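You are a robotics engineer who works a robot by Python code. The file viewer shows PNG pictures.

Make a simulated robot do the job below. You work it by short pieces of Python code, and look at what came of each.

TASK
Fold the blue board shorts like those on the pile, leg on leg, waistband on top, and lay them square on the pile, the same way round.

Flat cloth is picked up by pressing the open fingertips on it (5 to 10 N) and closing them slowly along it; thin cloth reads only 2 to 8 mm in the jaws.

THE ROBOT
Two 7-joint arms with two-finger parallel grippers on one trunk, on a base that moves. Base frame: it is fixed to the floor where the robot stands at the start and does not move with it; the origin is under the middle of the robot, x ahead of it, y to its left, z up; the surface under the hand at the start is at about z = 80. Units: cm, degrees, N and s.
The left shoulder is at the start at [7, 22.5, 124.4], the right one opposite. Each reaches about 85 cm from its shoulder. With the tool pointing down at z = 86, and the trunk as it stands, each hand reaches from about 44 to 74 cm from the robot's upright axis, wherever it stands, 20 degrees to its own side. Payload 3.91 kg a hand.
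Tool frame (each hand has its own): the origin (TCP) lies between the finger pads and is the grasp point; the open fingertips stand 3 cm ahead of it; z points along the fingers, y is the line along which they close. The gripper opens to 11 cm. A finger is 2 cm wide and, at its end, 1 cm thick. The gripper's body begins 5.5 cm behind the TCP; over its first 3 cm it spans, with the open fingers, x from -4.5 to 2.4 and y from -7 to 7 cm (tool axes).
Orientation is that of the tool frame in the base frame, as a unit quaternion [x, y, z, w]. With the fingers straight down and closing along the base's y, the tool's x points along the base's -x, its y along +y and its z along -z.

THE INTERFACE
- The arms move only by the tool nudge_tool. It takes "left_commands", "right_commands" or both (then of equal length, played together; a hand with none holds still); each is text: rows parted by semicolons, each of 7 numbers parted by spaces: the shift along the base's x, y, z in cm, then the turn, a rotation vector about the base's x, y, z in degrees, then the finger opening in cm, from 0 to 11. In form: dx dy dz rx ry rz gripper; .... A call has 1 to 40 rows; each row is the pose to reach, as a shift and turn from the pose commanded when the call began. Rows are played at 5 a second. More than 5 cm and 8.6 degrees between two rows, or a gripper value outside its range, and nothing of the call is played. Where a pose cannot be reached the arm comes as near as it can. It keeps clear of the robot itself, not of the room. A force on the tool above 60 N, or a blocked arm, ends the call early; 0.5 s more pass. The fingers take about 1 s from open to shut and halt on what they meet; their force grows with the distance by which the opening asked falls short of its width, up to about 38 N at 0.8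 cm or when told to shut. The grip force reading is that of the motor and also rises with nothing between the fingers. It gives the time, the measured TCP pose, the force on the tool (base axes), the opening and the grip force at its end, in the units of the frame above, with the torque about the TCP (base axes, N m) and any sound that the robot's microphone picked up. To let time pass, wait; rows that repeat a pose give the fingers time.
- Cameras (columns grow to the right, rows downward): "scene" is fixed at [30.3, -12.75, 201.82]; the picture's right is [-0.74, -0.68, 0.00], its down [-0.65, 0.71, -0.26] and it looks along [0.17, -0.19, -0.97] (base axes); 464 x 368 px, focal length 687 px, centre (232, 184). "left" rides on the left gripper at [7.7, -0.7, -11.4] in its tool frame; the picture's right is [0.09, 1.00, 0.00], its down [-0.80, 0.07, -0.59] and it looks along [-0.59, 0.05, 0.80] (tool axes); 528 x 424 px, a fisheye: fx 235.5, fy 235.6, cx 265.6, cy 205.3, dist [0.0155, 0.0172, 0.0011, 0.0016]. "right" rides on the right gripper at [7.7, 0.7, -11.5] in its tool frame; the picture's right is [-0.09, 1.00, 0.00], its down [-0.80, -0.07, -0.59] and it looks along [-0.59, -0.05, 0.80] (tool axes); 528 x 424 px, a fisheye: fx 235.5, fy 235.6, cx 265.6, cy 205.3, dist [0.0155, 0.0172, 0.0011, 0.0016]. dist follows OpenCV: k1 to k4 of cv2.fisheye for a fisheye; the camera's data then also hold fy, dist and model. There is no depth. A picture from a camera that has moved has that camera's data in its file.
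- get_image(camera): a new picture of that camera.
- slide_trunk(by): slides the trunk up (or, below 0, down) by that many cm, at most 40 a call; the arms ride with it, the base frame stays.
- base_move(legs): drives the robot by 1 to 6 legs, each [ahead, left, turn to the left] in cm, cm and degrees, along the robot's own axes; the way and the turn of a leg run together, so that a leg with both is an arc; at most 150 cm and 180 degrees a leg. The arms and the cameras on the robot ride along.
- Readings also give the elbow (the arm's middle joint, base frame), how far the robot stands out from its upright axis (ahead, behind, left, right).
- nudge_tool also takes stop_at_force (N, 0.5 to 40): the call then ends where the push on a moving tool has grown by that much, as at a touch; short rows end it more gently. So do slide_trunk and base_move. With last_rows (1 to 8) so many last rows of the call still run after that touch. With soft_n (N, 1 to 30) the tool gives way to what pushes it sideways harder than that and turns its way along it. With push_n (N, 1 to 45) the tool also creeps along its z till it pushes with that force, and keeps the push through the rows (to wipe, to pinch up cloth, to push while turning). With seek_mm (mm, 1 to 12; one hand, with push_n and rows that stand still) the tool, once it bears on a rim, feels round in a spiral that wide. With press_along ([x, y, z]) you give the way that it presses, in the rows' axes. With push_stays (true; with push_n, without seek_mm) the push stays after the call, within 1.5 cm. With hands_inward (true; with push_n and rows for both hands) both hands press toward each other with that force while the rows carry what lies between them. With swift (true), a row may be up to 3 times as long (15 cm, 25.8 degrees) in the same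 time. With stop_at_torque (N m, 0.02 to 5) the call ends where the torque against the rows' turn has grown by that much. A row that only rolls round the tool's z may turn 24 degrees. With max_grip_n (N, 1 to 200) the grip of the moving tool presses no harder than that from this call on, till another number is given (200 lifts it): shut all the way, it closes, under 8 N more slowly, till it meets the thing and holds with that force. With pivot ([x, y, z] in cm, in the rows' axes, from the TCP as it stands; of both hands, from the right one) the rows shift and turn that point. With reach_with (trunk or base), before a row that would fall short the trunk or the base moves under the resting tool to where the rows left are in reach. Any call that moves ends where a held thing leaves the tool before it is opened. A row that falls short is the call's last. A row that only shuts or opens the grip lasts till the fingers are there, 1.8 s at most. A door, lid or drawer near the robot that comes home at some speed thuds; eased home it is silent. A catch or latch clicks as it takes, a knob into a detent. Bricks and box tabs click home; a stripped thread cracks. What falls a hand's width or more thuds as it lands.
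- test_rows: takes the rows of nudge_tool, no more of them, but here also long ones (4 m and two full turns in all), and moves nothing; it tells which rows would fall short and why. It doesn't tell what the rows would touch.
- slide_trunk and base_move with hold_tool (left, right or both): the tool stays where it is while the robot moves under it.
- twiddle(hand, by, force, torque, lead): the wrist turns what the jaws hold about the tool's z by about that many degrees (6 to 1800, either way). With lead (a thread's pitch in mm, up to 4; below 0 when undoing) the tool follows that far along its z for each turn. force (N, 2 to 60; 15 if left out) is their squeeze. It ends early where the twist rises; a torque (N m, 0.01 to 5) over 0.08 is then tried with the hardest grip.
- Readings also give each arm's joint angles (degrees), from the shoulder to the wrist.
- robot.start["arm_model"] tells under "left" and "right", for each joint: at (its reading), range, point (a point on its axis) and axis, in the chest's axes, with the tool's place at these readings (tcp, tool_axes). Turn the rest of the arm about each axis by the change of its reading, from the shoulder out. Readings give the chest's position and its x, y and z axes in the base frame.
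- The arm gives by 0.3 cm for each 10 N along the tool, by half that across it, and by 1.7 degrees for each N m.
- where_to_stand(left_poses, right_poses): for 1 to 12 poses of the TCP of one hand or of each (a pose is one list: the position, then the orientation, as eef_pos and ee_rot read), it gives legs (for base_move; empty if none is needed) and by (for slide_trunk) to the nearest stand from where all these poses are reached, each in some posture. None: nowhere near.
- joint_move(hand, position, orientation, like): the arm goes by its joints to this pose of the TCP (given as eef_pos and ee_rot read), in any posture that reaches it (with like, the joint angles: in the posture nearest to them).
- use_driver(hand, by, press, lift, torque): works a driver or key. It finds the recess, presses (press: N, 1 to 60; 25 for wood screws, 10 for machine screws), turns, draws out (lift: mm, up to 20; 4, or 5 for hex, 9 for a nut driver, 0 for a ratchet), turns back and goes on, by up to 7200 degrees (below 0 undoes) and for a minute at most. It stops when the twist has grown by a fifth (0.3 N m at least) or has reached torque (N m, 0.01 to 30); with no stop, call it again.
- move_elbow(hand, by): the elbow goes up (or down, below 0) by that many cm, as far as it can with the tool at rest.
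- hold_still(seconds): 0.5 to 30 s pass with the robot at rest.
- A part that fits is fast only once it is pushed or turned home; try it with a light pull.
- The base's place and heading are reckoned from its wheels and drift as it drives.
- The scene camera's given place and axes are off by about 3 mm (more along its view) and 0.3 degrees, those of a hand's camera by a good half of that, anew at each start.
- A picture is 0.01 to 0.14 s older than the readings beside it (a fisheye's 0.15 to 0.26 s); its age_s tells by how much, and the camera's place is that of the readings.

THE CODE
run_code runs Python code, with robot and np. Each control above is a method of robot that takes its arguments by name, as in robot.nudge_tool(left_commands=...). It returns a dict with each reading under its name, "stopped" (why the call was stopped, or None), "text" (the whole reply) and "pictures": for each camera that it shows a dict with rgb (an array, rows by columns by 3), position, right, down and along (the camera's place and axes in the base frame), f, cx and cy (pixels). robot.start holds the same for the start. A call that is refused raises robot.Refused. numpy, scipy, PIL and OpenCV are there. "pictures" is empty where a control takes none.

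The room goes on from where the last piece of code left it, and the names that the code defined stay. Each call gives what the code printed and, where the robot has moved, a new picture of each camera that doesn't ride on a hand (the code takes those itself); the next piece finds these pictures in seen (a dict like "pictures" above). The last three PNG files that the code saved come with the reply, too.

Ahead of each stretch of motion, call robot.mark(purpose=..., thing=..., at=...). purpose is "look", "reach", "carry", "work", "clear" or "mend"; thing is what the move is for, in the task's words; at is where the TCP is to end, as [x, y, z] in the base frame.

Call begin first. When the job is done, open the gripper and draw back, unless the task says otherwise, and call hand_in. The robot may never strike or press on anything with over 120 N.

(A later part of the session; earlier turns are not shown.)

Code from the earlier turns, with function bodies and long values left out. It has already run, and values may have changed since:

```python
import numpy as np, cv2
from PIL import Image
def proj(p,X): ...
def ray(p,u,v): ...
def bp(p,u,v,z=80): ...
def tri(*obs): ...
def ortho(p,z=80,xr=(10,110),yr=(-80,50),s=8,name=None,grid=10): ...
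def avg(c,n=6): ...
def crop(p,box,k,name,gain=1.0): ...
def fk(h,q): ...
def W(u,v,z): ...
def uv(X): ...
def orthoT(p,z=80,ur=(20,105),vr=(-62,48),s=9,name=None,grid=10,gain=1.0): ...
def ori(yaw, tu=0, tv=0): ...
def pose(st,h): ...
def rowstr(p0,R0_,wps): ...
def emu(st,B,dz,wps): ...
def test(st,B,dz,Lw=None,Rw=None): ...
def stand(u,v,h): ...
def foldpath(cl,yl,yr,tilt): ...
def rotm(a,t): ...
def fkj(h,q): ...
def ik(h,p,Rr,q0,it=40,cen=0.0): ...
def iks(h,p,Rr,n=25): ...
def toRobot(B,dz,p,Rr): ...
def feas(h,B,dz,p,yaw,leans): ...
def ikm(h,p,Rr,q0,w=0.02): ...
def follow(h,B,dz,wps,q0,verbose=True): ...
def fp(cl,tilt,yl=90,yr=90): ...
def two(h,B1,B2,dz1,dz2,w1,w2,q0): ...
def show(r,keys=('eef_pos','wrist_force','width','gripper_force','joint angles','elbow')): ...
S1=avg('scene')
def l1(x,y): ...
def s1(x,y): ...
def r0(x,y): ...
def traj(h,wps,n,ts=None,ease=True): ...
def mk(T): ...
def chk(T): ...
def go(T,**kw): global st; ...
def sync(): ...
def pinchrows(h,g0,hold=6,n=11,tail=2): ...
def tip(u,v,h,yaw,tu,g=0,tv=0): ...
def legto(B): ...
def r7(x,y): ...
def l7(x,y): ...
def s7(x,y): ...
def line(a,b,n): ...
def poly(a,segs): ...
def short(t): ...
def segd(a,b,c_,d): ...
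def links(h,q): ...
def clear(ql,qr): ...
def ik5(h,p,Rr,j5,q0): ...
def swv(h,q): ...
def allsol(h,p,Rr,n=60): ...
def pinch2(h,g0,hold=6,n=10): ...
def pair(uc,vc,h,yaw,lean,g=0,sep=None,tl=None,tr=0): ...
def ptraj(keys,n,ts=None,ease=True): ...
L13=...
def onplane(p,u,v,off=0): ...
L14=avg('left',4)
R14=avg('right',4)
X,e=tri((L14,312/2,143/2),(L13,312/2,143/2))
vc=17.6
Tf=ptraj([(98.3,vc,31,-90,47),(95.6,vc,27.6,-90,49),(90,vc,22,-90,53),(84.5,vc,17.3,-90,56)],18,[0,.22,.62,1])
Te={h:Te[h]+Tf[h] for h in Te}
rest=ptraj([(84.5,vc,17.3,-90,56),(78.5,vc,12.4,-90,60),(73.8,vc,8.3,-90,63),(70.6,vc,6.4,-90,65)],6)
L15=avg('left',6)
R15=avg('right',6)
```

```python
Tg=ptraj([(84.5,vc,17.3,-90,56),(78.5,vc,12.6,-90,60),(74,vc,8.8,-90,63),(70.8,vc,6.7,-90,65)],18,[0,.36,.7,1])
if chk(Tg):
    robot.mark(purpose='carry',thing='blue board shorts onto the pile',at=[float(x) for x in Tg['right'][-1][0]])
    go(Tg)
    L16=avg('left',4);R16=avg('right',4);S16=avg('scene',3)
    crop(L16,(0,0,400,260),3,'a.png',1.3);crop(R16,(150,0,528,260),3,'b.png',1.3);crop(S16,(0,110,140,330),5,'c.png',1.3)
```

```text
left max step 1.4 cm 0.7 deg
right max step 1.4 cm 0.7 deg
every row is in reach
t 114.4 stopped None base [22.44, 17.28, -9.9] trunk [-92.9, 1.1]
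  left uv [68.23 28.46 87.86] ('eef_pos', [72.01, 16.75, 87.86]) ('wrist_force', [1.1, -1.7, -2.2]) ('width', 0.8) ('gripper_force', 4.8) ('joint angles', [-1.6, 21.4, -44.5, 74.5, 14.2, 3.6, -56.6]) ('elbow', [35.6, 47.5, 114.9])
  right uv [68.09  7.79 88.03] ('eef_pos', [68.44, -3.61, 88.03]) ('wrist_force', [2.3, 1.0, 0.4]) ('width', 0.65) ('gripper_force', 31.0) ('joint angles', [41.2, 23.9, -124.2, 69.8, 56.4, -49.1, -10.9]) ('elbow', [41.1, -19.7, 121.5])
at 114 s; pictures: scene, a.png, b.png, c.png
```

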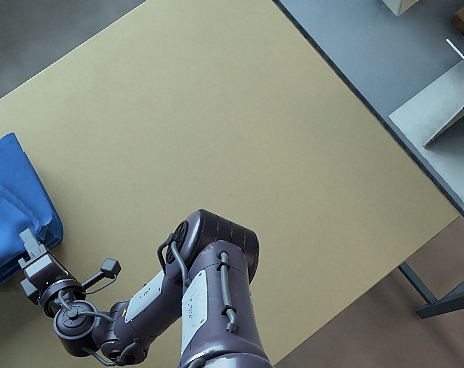

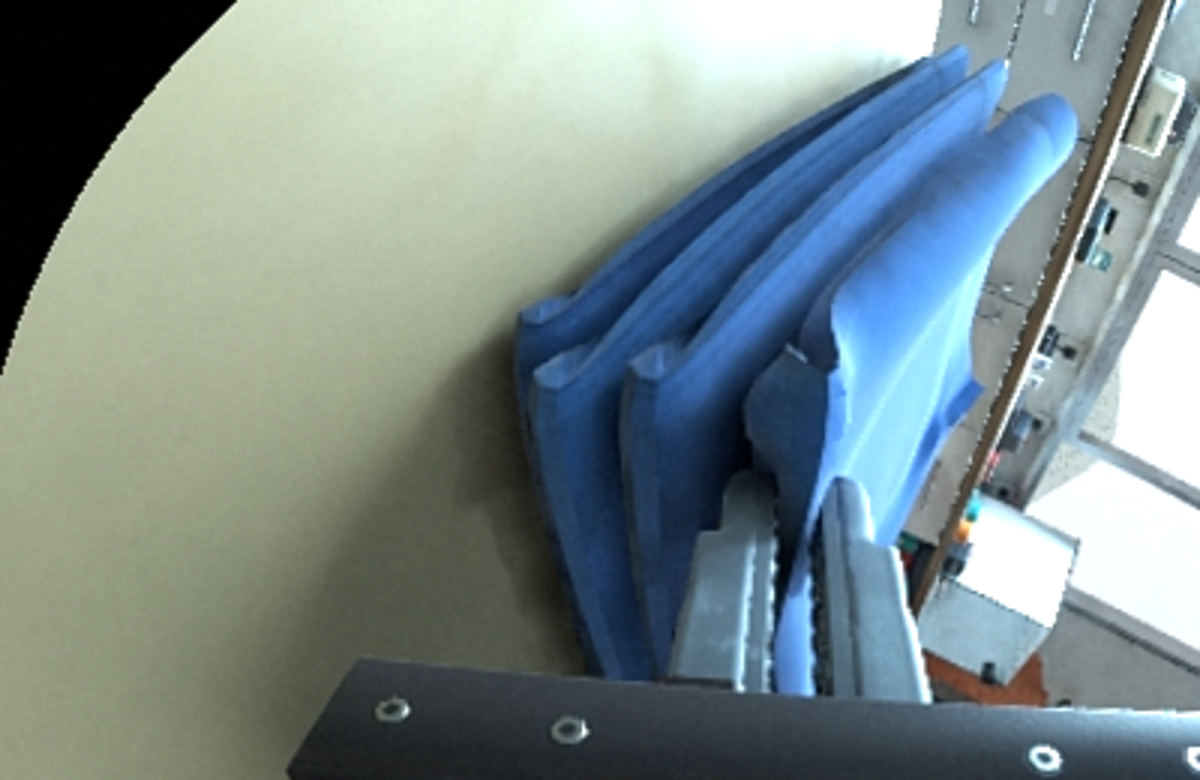

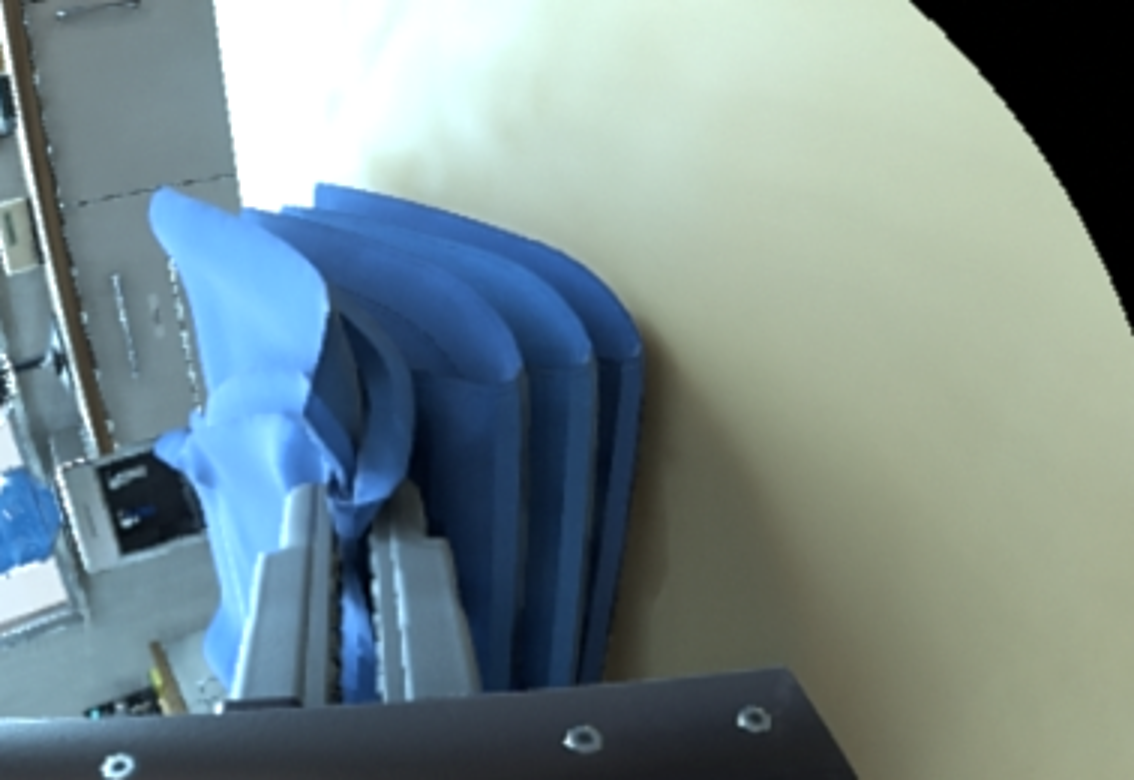

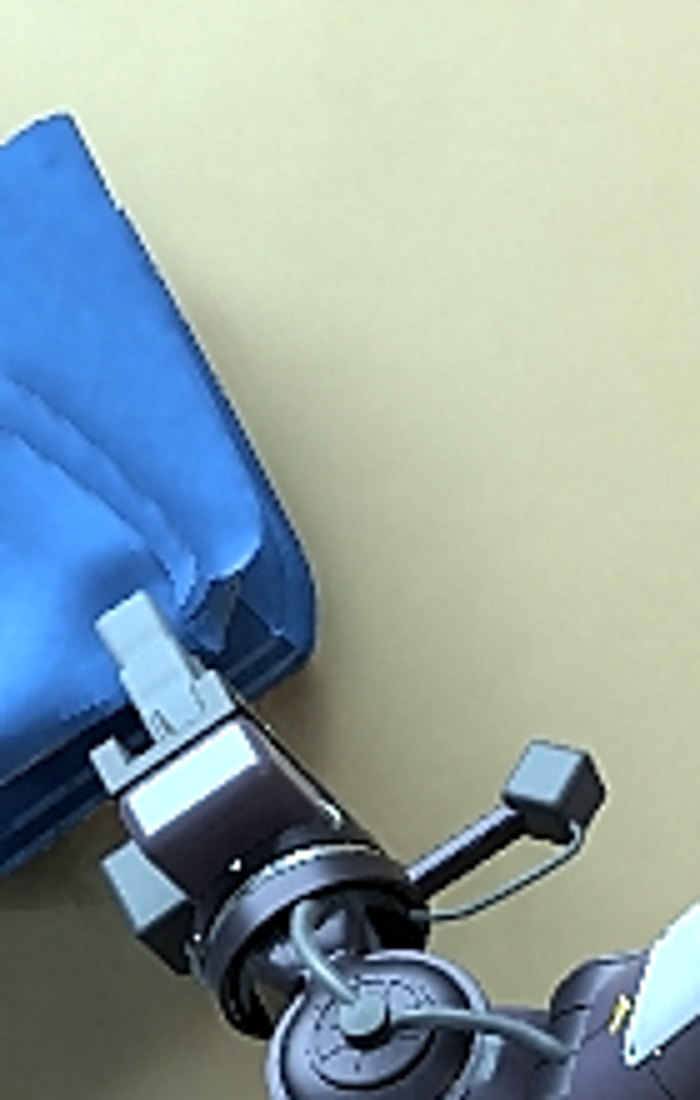

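```python
def s16(x,y): return (S16,x/5-.4,110+y/5-.4)
def r16(x,y): return (R16,150+x/3-.33,y/3-.33)
def l16(x,y): return (L16,x/3-.33,y/3-.33)
print(uv(L16['position']),uv(R16['position']))
for z in (85,86,87): print(z,'my hem corner',uv(bp(*s16(70,114),z)),'my seam near fold',uv(bp(*s16(258,545),z)),'fold edge mid',uv(bp(*s16(10,775),z)),'fold end',uv(bp(*s16(215,650),z)))
print('pile top corner scene',uv(bp(*s16(287,648),84.2)),' R cam',uv(bp(*r16(518,378),84.2)))
print('pile near left',uv(bp(*l16(632,365),84.6)),'far left',uv(bp(*l16(1003,62),84.4)))
for z in (85.5,86.5,87.5): print(z,'my left edge',[uv(bp(*l16(*a),z)).round(1) for a in [(790,345),(835,290),(900,205),(1055,95)]],'R: hem',uv(bp(*r16(165,187),z)).round(1))
ims=[orthoT(S16,86,ur=(62,98),vr=(-5,20),s=22,grid=5,gain=1.3),orthoT(S1,84.3,ur=(62,98),vr=(-5,20),s=22,grid=5,gain=1.3)]
Image.fromarray(np.hstack(ims)).save('a.png')
crop(L16,(200,10,380,180),6,'b.png',1.3)
```

```text
[61.22 40.01 90.35] [57.33  0.14 92.24]
85 my hem corner [88.25 -1.5  85.  ] my seam near fold [70.96  2.   85.  ] fold edge mid [69.47 13.18 85.  ] fold end [68.79  5.24 85.  ]
86 my hem corner [87.77 -1.55 86.  ] my seam near fold [70.62  1.92 86.  ] fold edge mid [69.15 13.   86.  ] fold end [68.48  5.13 86.  ]
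87 my hem corner [87.29 -1.61 87.  ] my seam near fold [70.29  1.84 87.  ] fold edge mid [68.83 12.82 87.  ] fold end [68.16  5.02 87.  ]
pile top corner scene [67.57  3.31 84.2 ]  R cam [67.83  4.3  84.2 ]
pile near left [68.09 32.84 84.6 ] far left [92.64 32.99 84.4 ]
85.5 my left edge [array([72.1, 31. , 85.5]), array([74.2, 31.2, 85.5]), array([78. , 31.9, 85.5]), array([104.3,  29.5,  85.5])] R: hem [91.6  0.  85.5]
86.5 my left edge [array([69.8, 32.8, 86.5]), array([71.6, 33. , 86.5]), array([74.6, 33.5, 86.5]), array([95.4, 31.6, 86.5])] R: hem [86.5  0.1 86.5]
87.5 my left edge [array([67.6, 34.7, 87.5]), array([68.9, 34.8, 87.5]), array([71.1, 35.2, 87.5]), array([86.6, 33.8, 87.5])] R: hem [81.5  0.1 87.5]
at 114 s; pictures: a.png, b.png
```

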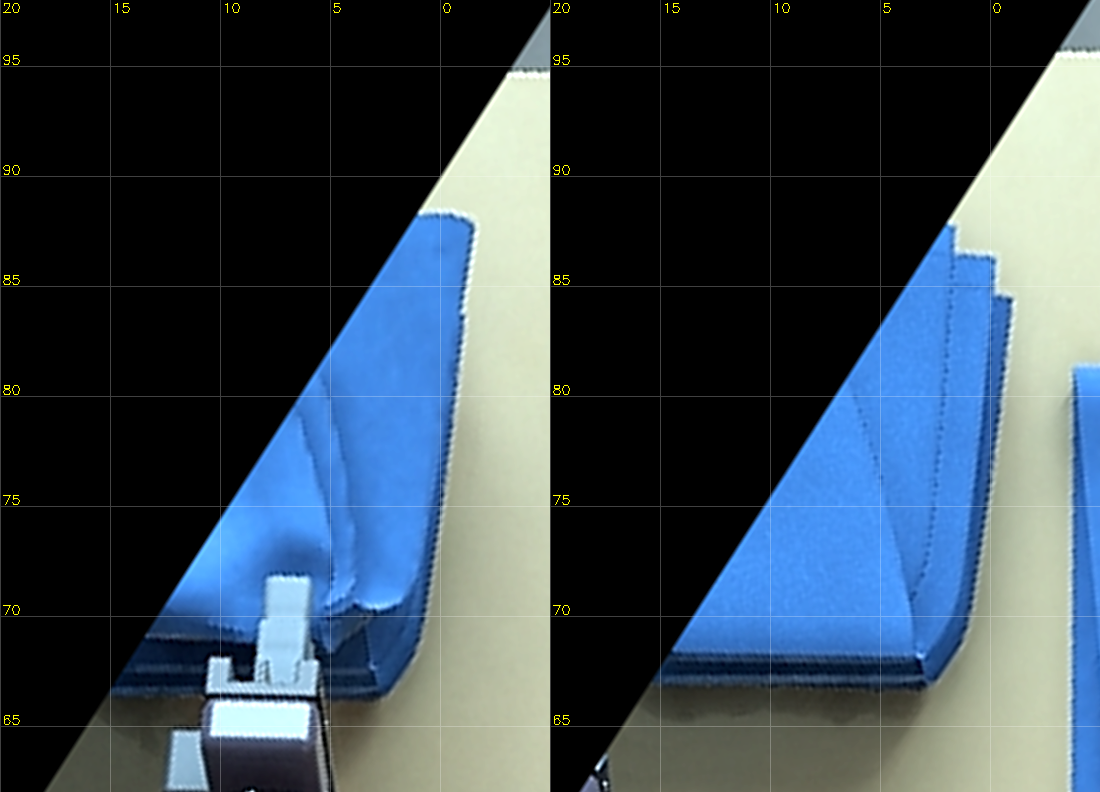

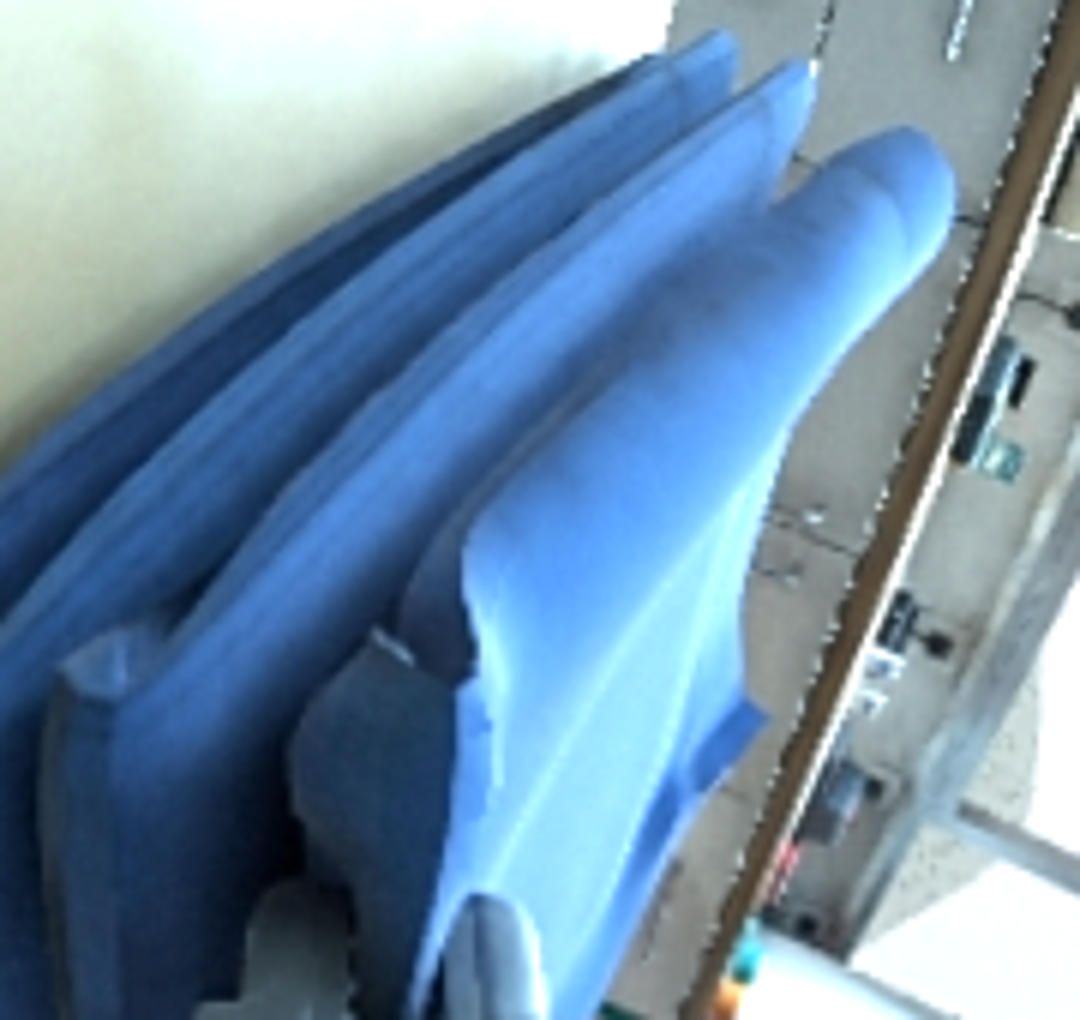

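```python
Th=ptraj([(70.8,vc,6.7,-90,65),(70.2,vc,6.45,-90,65)],3,ease=False)
def seg(a,b,n):
    w=[pair(*(np.array(a)+(np.array(b)-np.array(a))*s)) for s in np.arange(1,n+1)/n];return {h:[x[h] for x in w] for h in ('left','right')}
parts=[Th,seg((70.2,vc,6.55,-90,65,1.2),(70.6,vc,7.6,-90,65,3.6),5),seg((70.6,vc,7.6,-90,65,3.6),(70.4,vc,7.6,-90,65,3.6),1),
       ptraj([(70.4,vc,7.6,-90,65,3.6),(66.5,vc,8.2,-90,65,3.8),(63.5,vc,10,-90,62,4.5),(64,vc,17,-90,52,6),(69,vc,25,-90,40,8)],22,[0,.3,.5,.75,1])]
Ti={h:sum([p_[h] for p_ in parts],[]) for h in ('left','right')}
if chk(Ti):
    robot.mark(purpose='clear',thing='blue board shorts on the pile',at=[float(x) for x in Ti['right'][-1][0]])
    go(Ti)
    L17=avg('left',4);R17=avg('right',4);S17=avg('scene',3)
    crop(L17,(0,0,400,260),3,'a.png',1.2);crop(R17,(150,0,528,260),3,'b.png',1.2);crop(S17,(0,110,140,330),5,'c.png',1.3)
```

```text
left max step 2.0 cm 2.6 deg
right max step 2.0 cm 2.6 deg
every row is in reach
t 121.7 stopped None base [22.44, 17.28, -9.9] trunk [-92.9, 1.1]
  left uv [ 67.24  28.44 107.11] ('eef_pos', [71.03, 16.89, 107.11]) ('wrist_force', [-2.4, -1.6, -2.3]) ('width', 7.87) ('gripper_force', 0.1) ('joint angles', [1.3, 31.8, -25.3, 116.9, -35.2, -47.3, -18.9]) ('elbow', [38.2, 52.6, 117.5])
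  right uv [ 67.04   7.84 107.22] ('eef_pos', [67.41, -3.39, 107.22]) ('wrist_force', [0.0, 0.4, -0.4]) ('width', 7.94) ('gripper_force', 0.1) ('joint angles', [17.0, 42.8, -47.3, 119.4, -23.8, -70.6, -7.8]) ('elbow', [30.1, -26.6, 121.8])
at 122 s; pictures: scene, a.png, b.png, c.png
```

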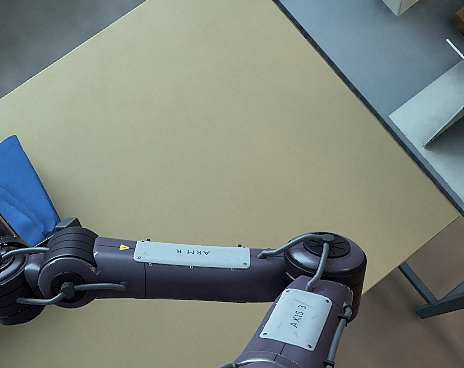

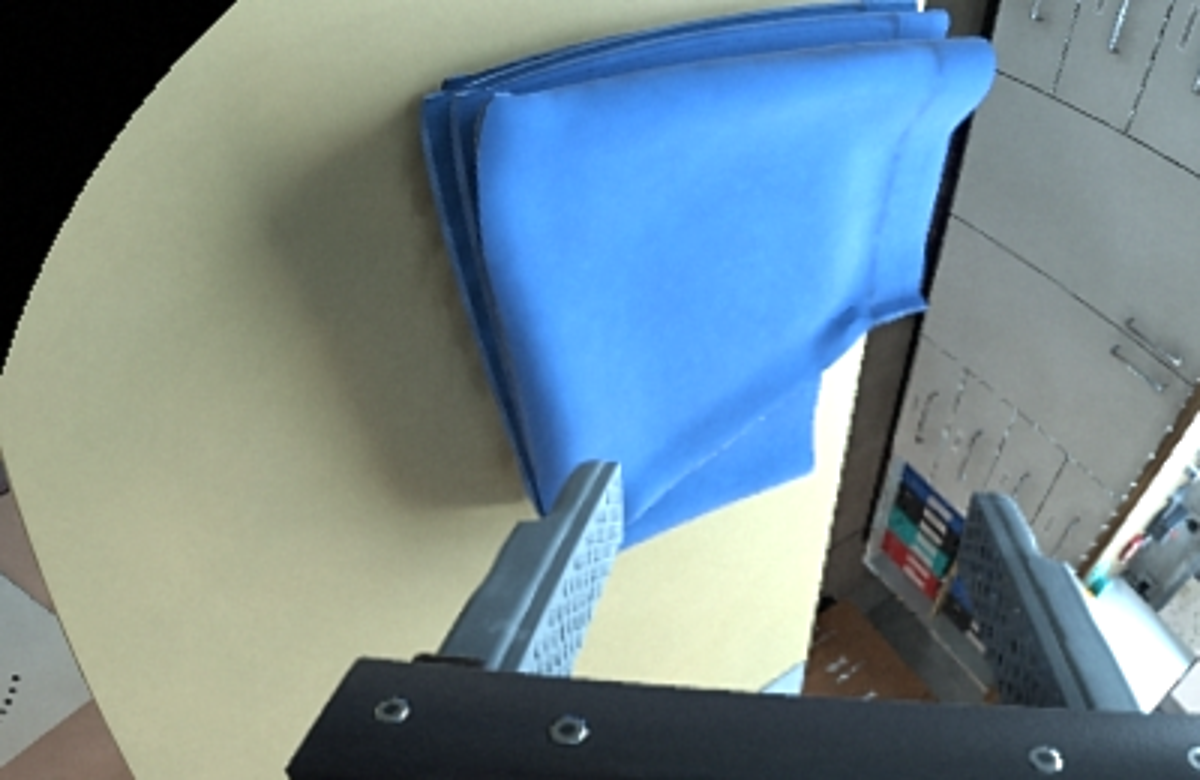

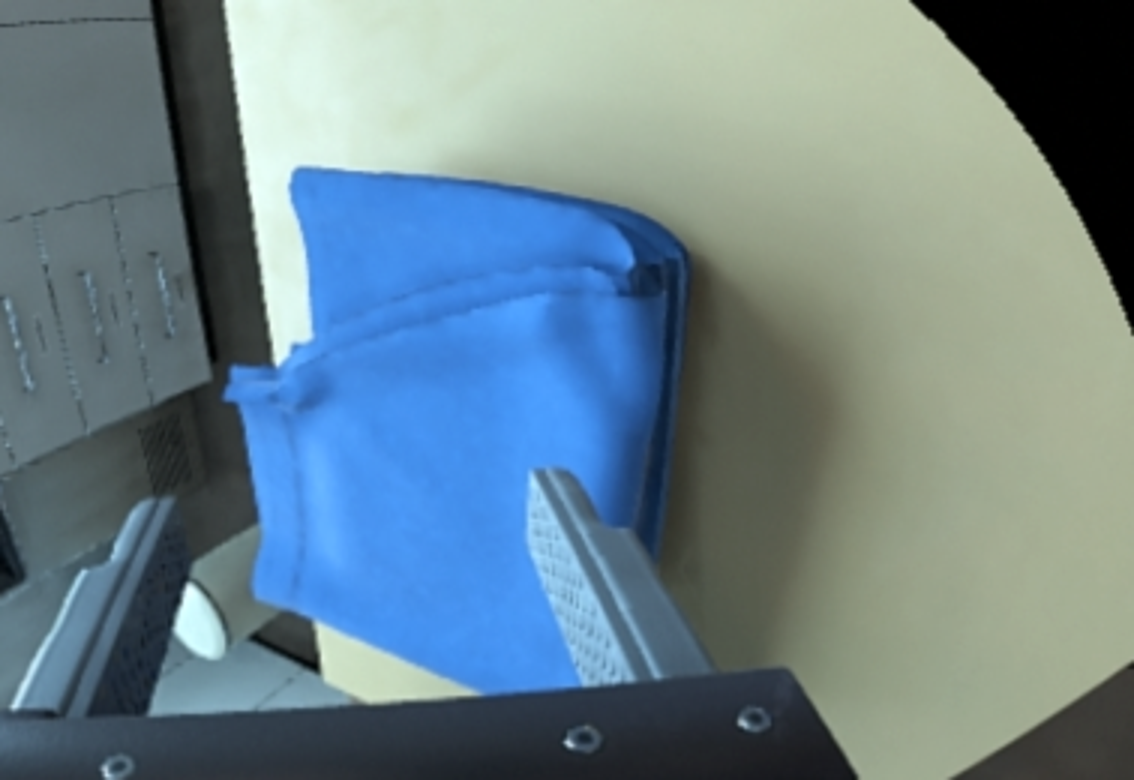

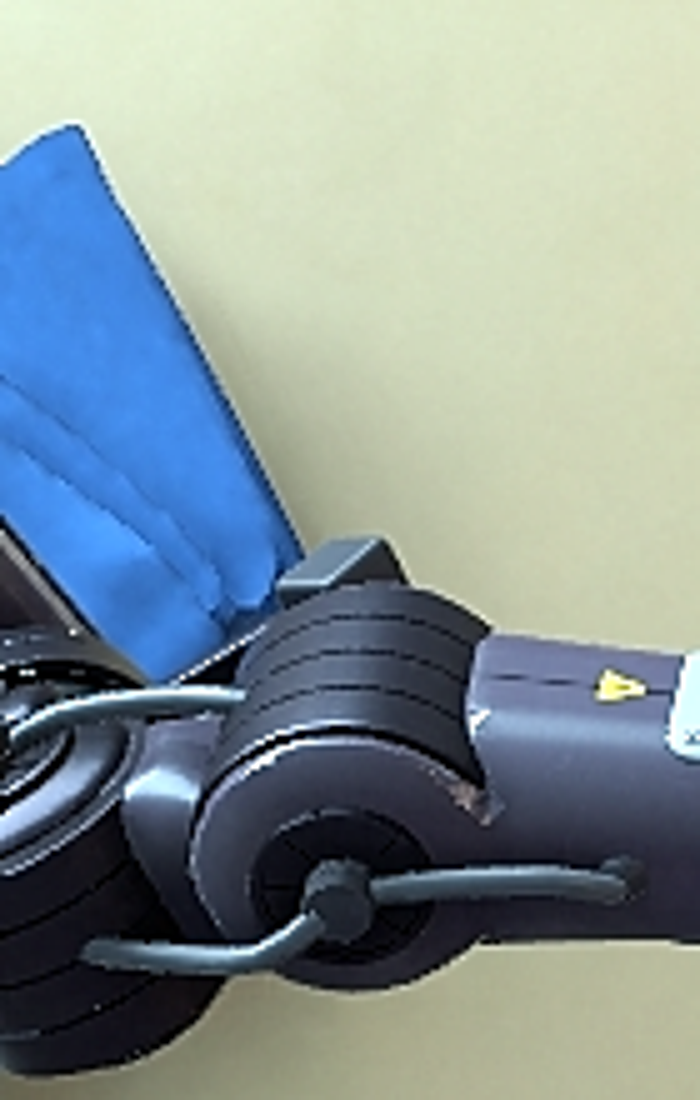

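```python
def r17(x,y): return (R17,150+x/3-.33,y/3-.33)
def l17(x,y): return (L17,x/3-.33,y/3-.33)
for nm,o in [('hem corner',[l17(813,472),r17(296,168)]),('waist lip tip',[l17(924,298),r17(224,398)]),('waist right lower',[l17(926,310),r17(232,367)]),('waist left',[l17(992,55),r17(255,595)])]:
    X,e=tri(*o);print(nm,uv(X),e)
for z in (85.5,86.5): print(z,'near left',uv(bp(*l17(495,95),z)),'near right',uv(bp(*r17(660,285),z)))
a=orthoT(L17,86.3,ur=(62,100),vr=(-4,38),s=13,grid=5);b=orthoT(R17,86.3,ur=(62,100),vr=(-4,38),s=13,grid=5)
a2=orthoT(L14,84.5,ur=(62,100),vr=(-4,38),s=13,grid=5);b2=orthoT(R14,84.3,ur=(62,100),vr=(-4,38),s=13,grid=5)
Image.fromarray(np.vstack([np.hstack([a,b]),np.hstack([a2,b2])])).save('a.png')
crop(R17,(215,45,390,215),6,'b.png',1.2);crop(L17,(230,0,345,170),6,'c.png',1.1)
```

```text
hem corner [87.78  0.16 86.16] [array([-0.9, -0.1]), array([-1.3,  0.2])]
waist lip tip [94.95 14.38 87.41] [array([0.9, 0.2]), array([ 0.9, -0.2])]
waist right lower [95.72 12.7  86.47] [array([-2. , -0.4]), array([-2.1,  0.4])]
waist left [96.02 30.89 87.16] [array([0.6, 0.2]), array([ 0.4, -0.1])]
85.5 near left [70.   31.87 85.5 ] near right [67.96  5.35 85.5 ]
86.5 near left [69.7  32.17 86.5 ] near right [67.66  5.18 86.5 ]
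at 122 s; pictures: a.png, b.png, c.png
```

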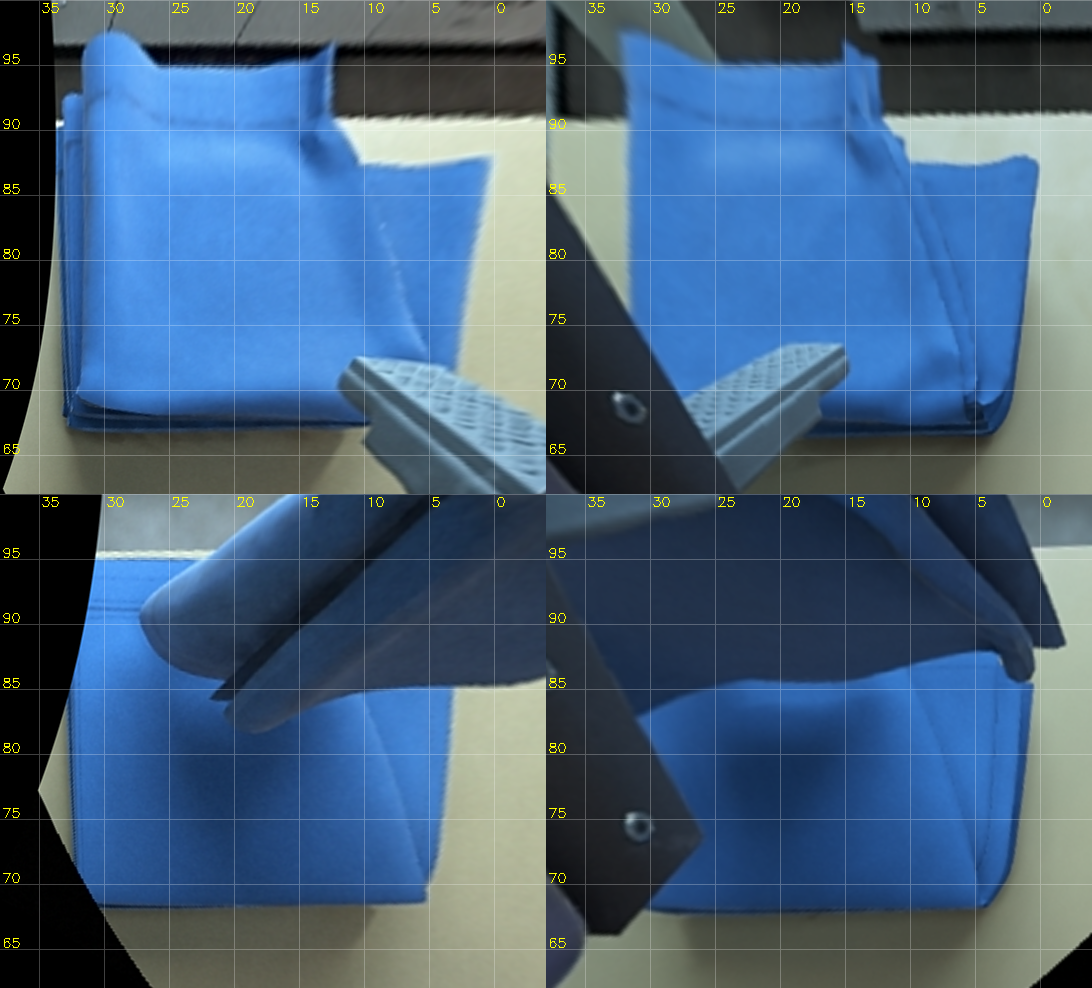

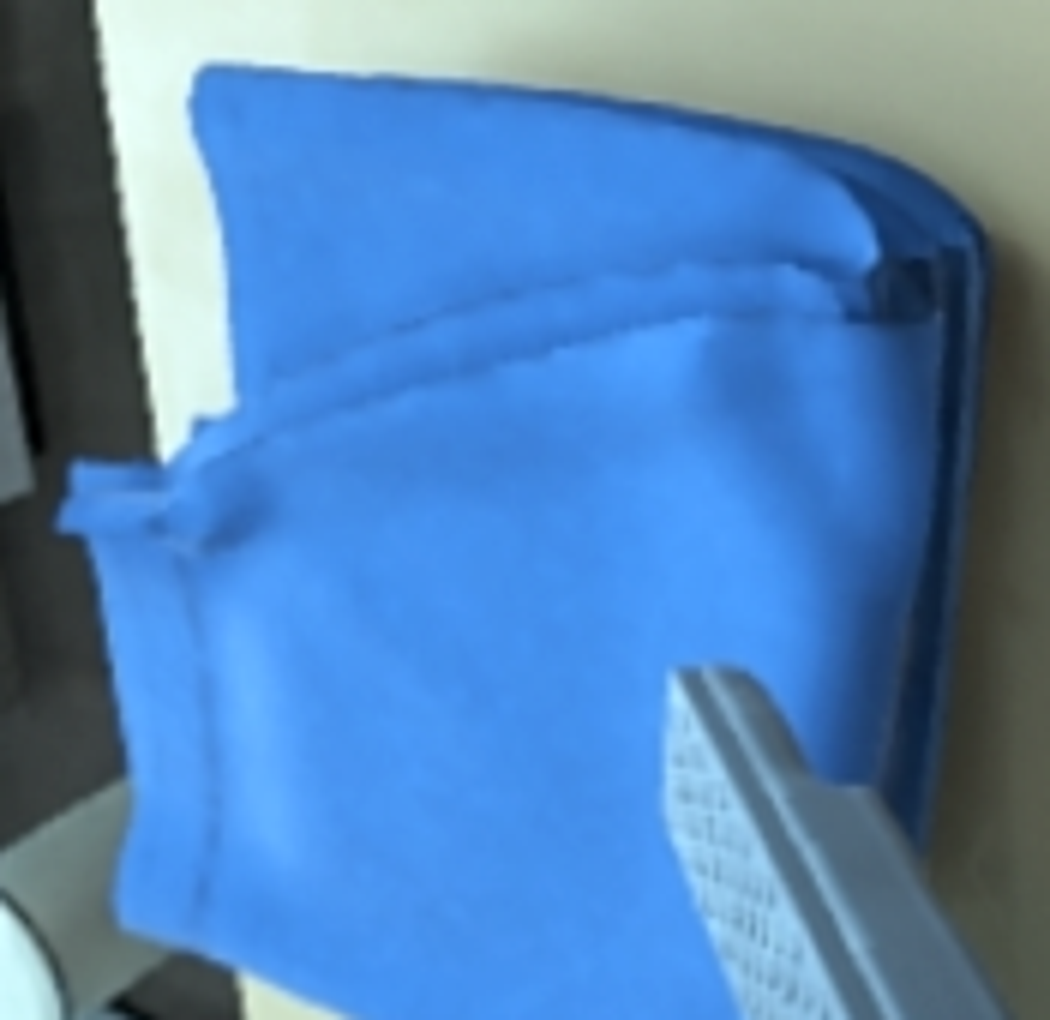

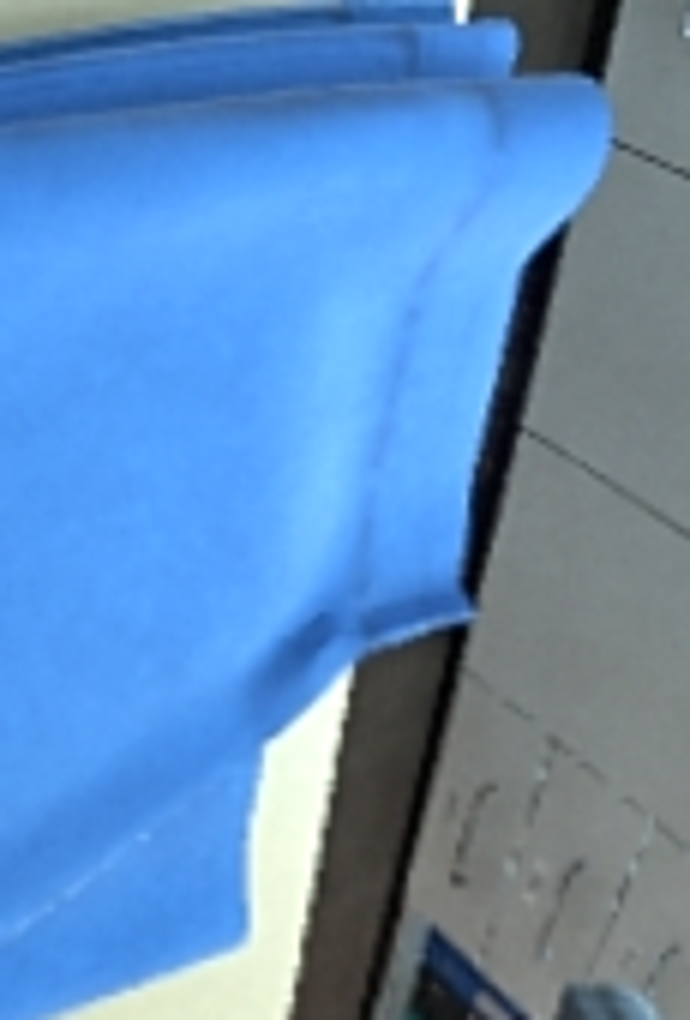

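Request:
hand_in()

```text
Handed in.
```

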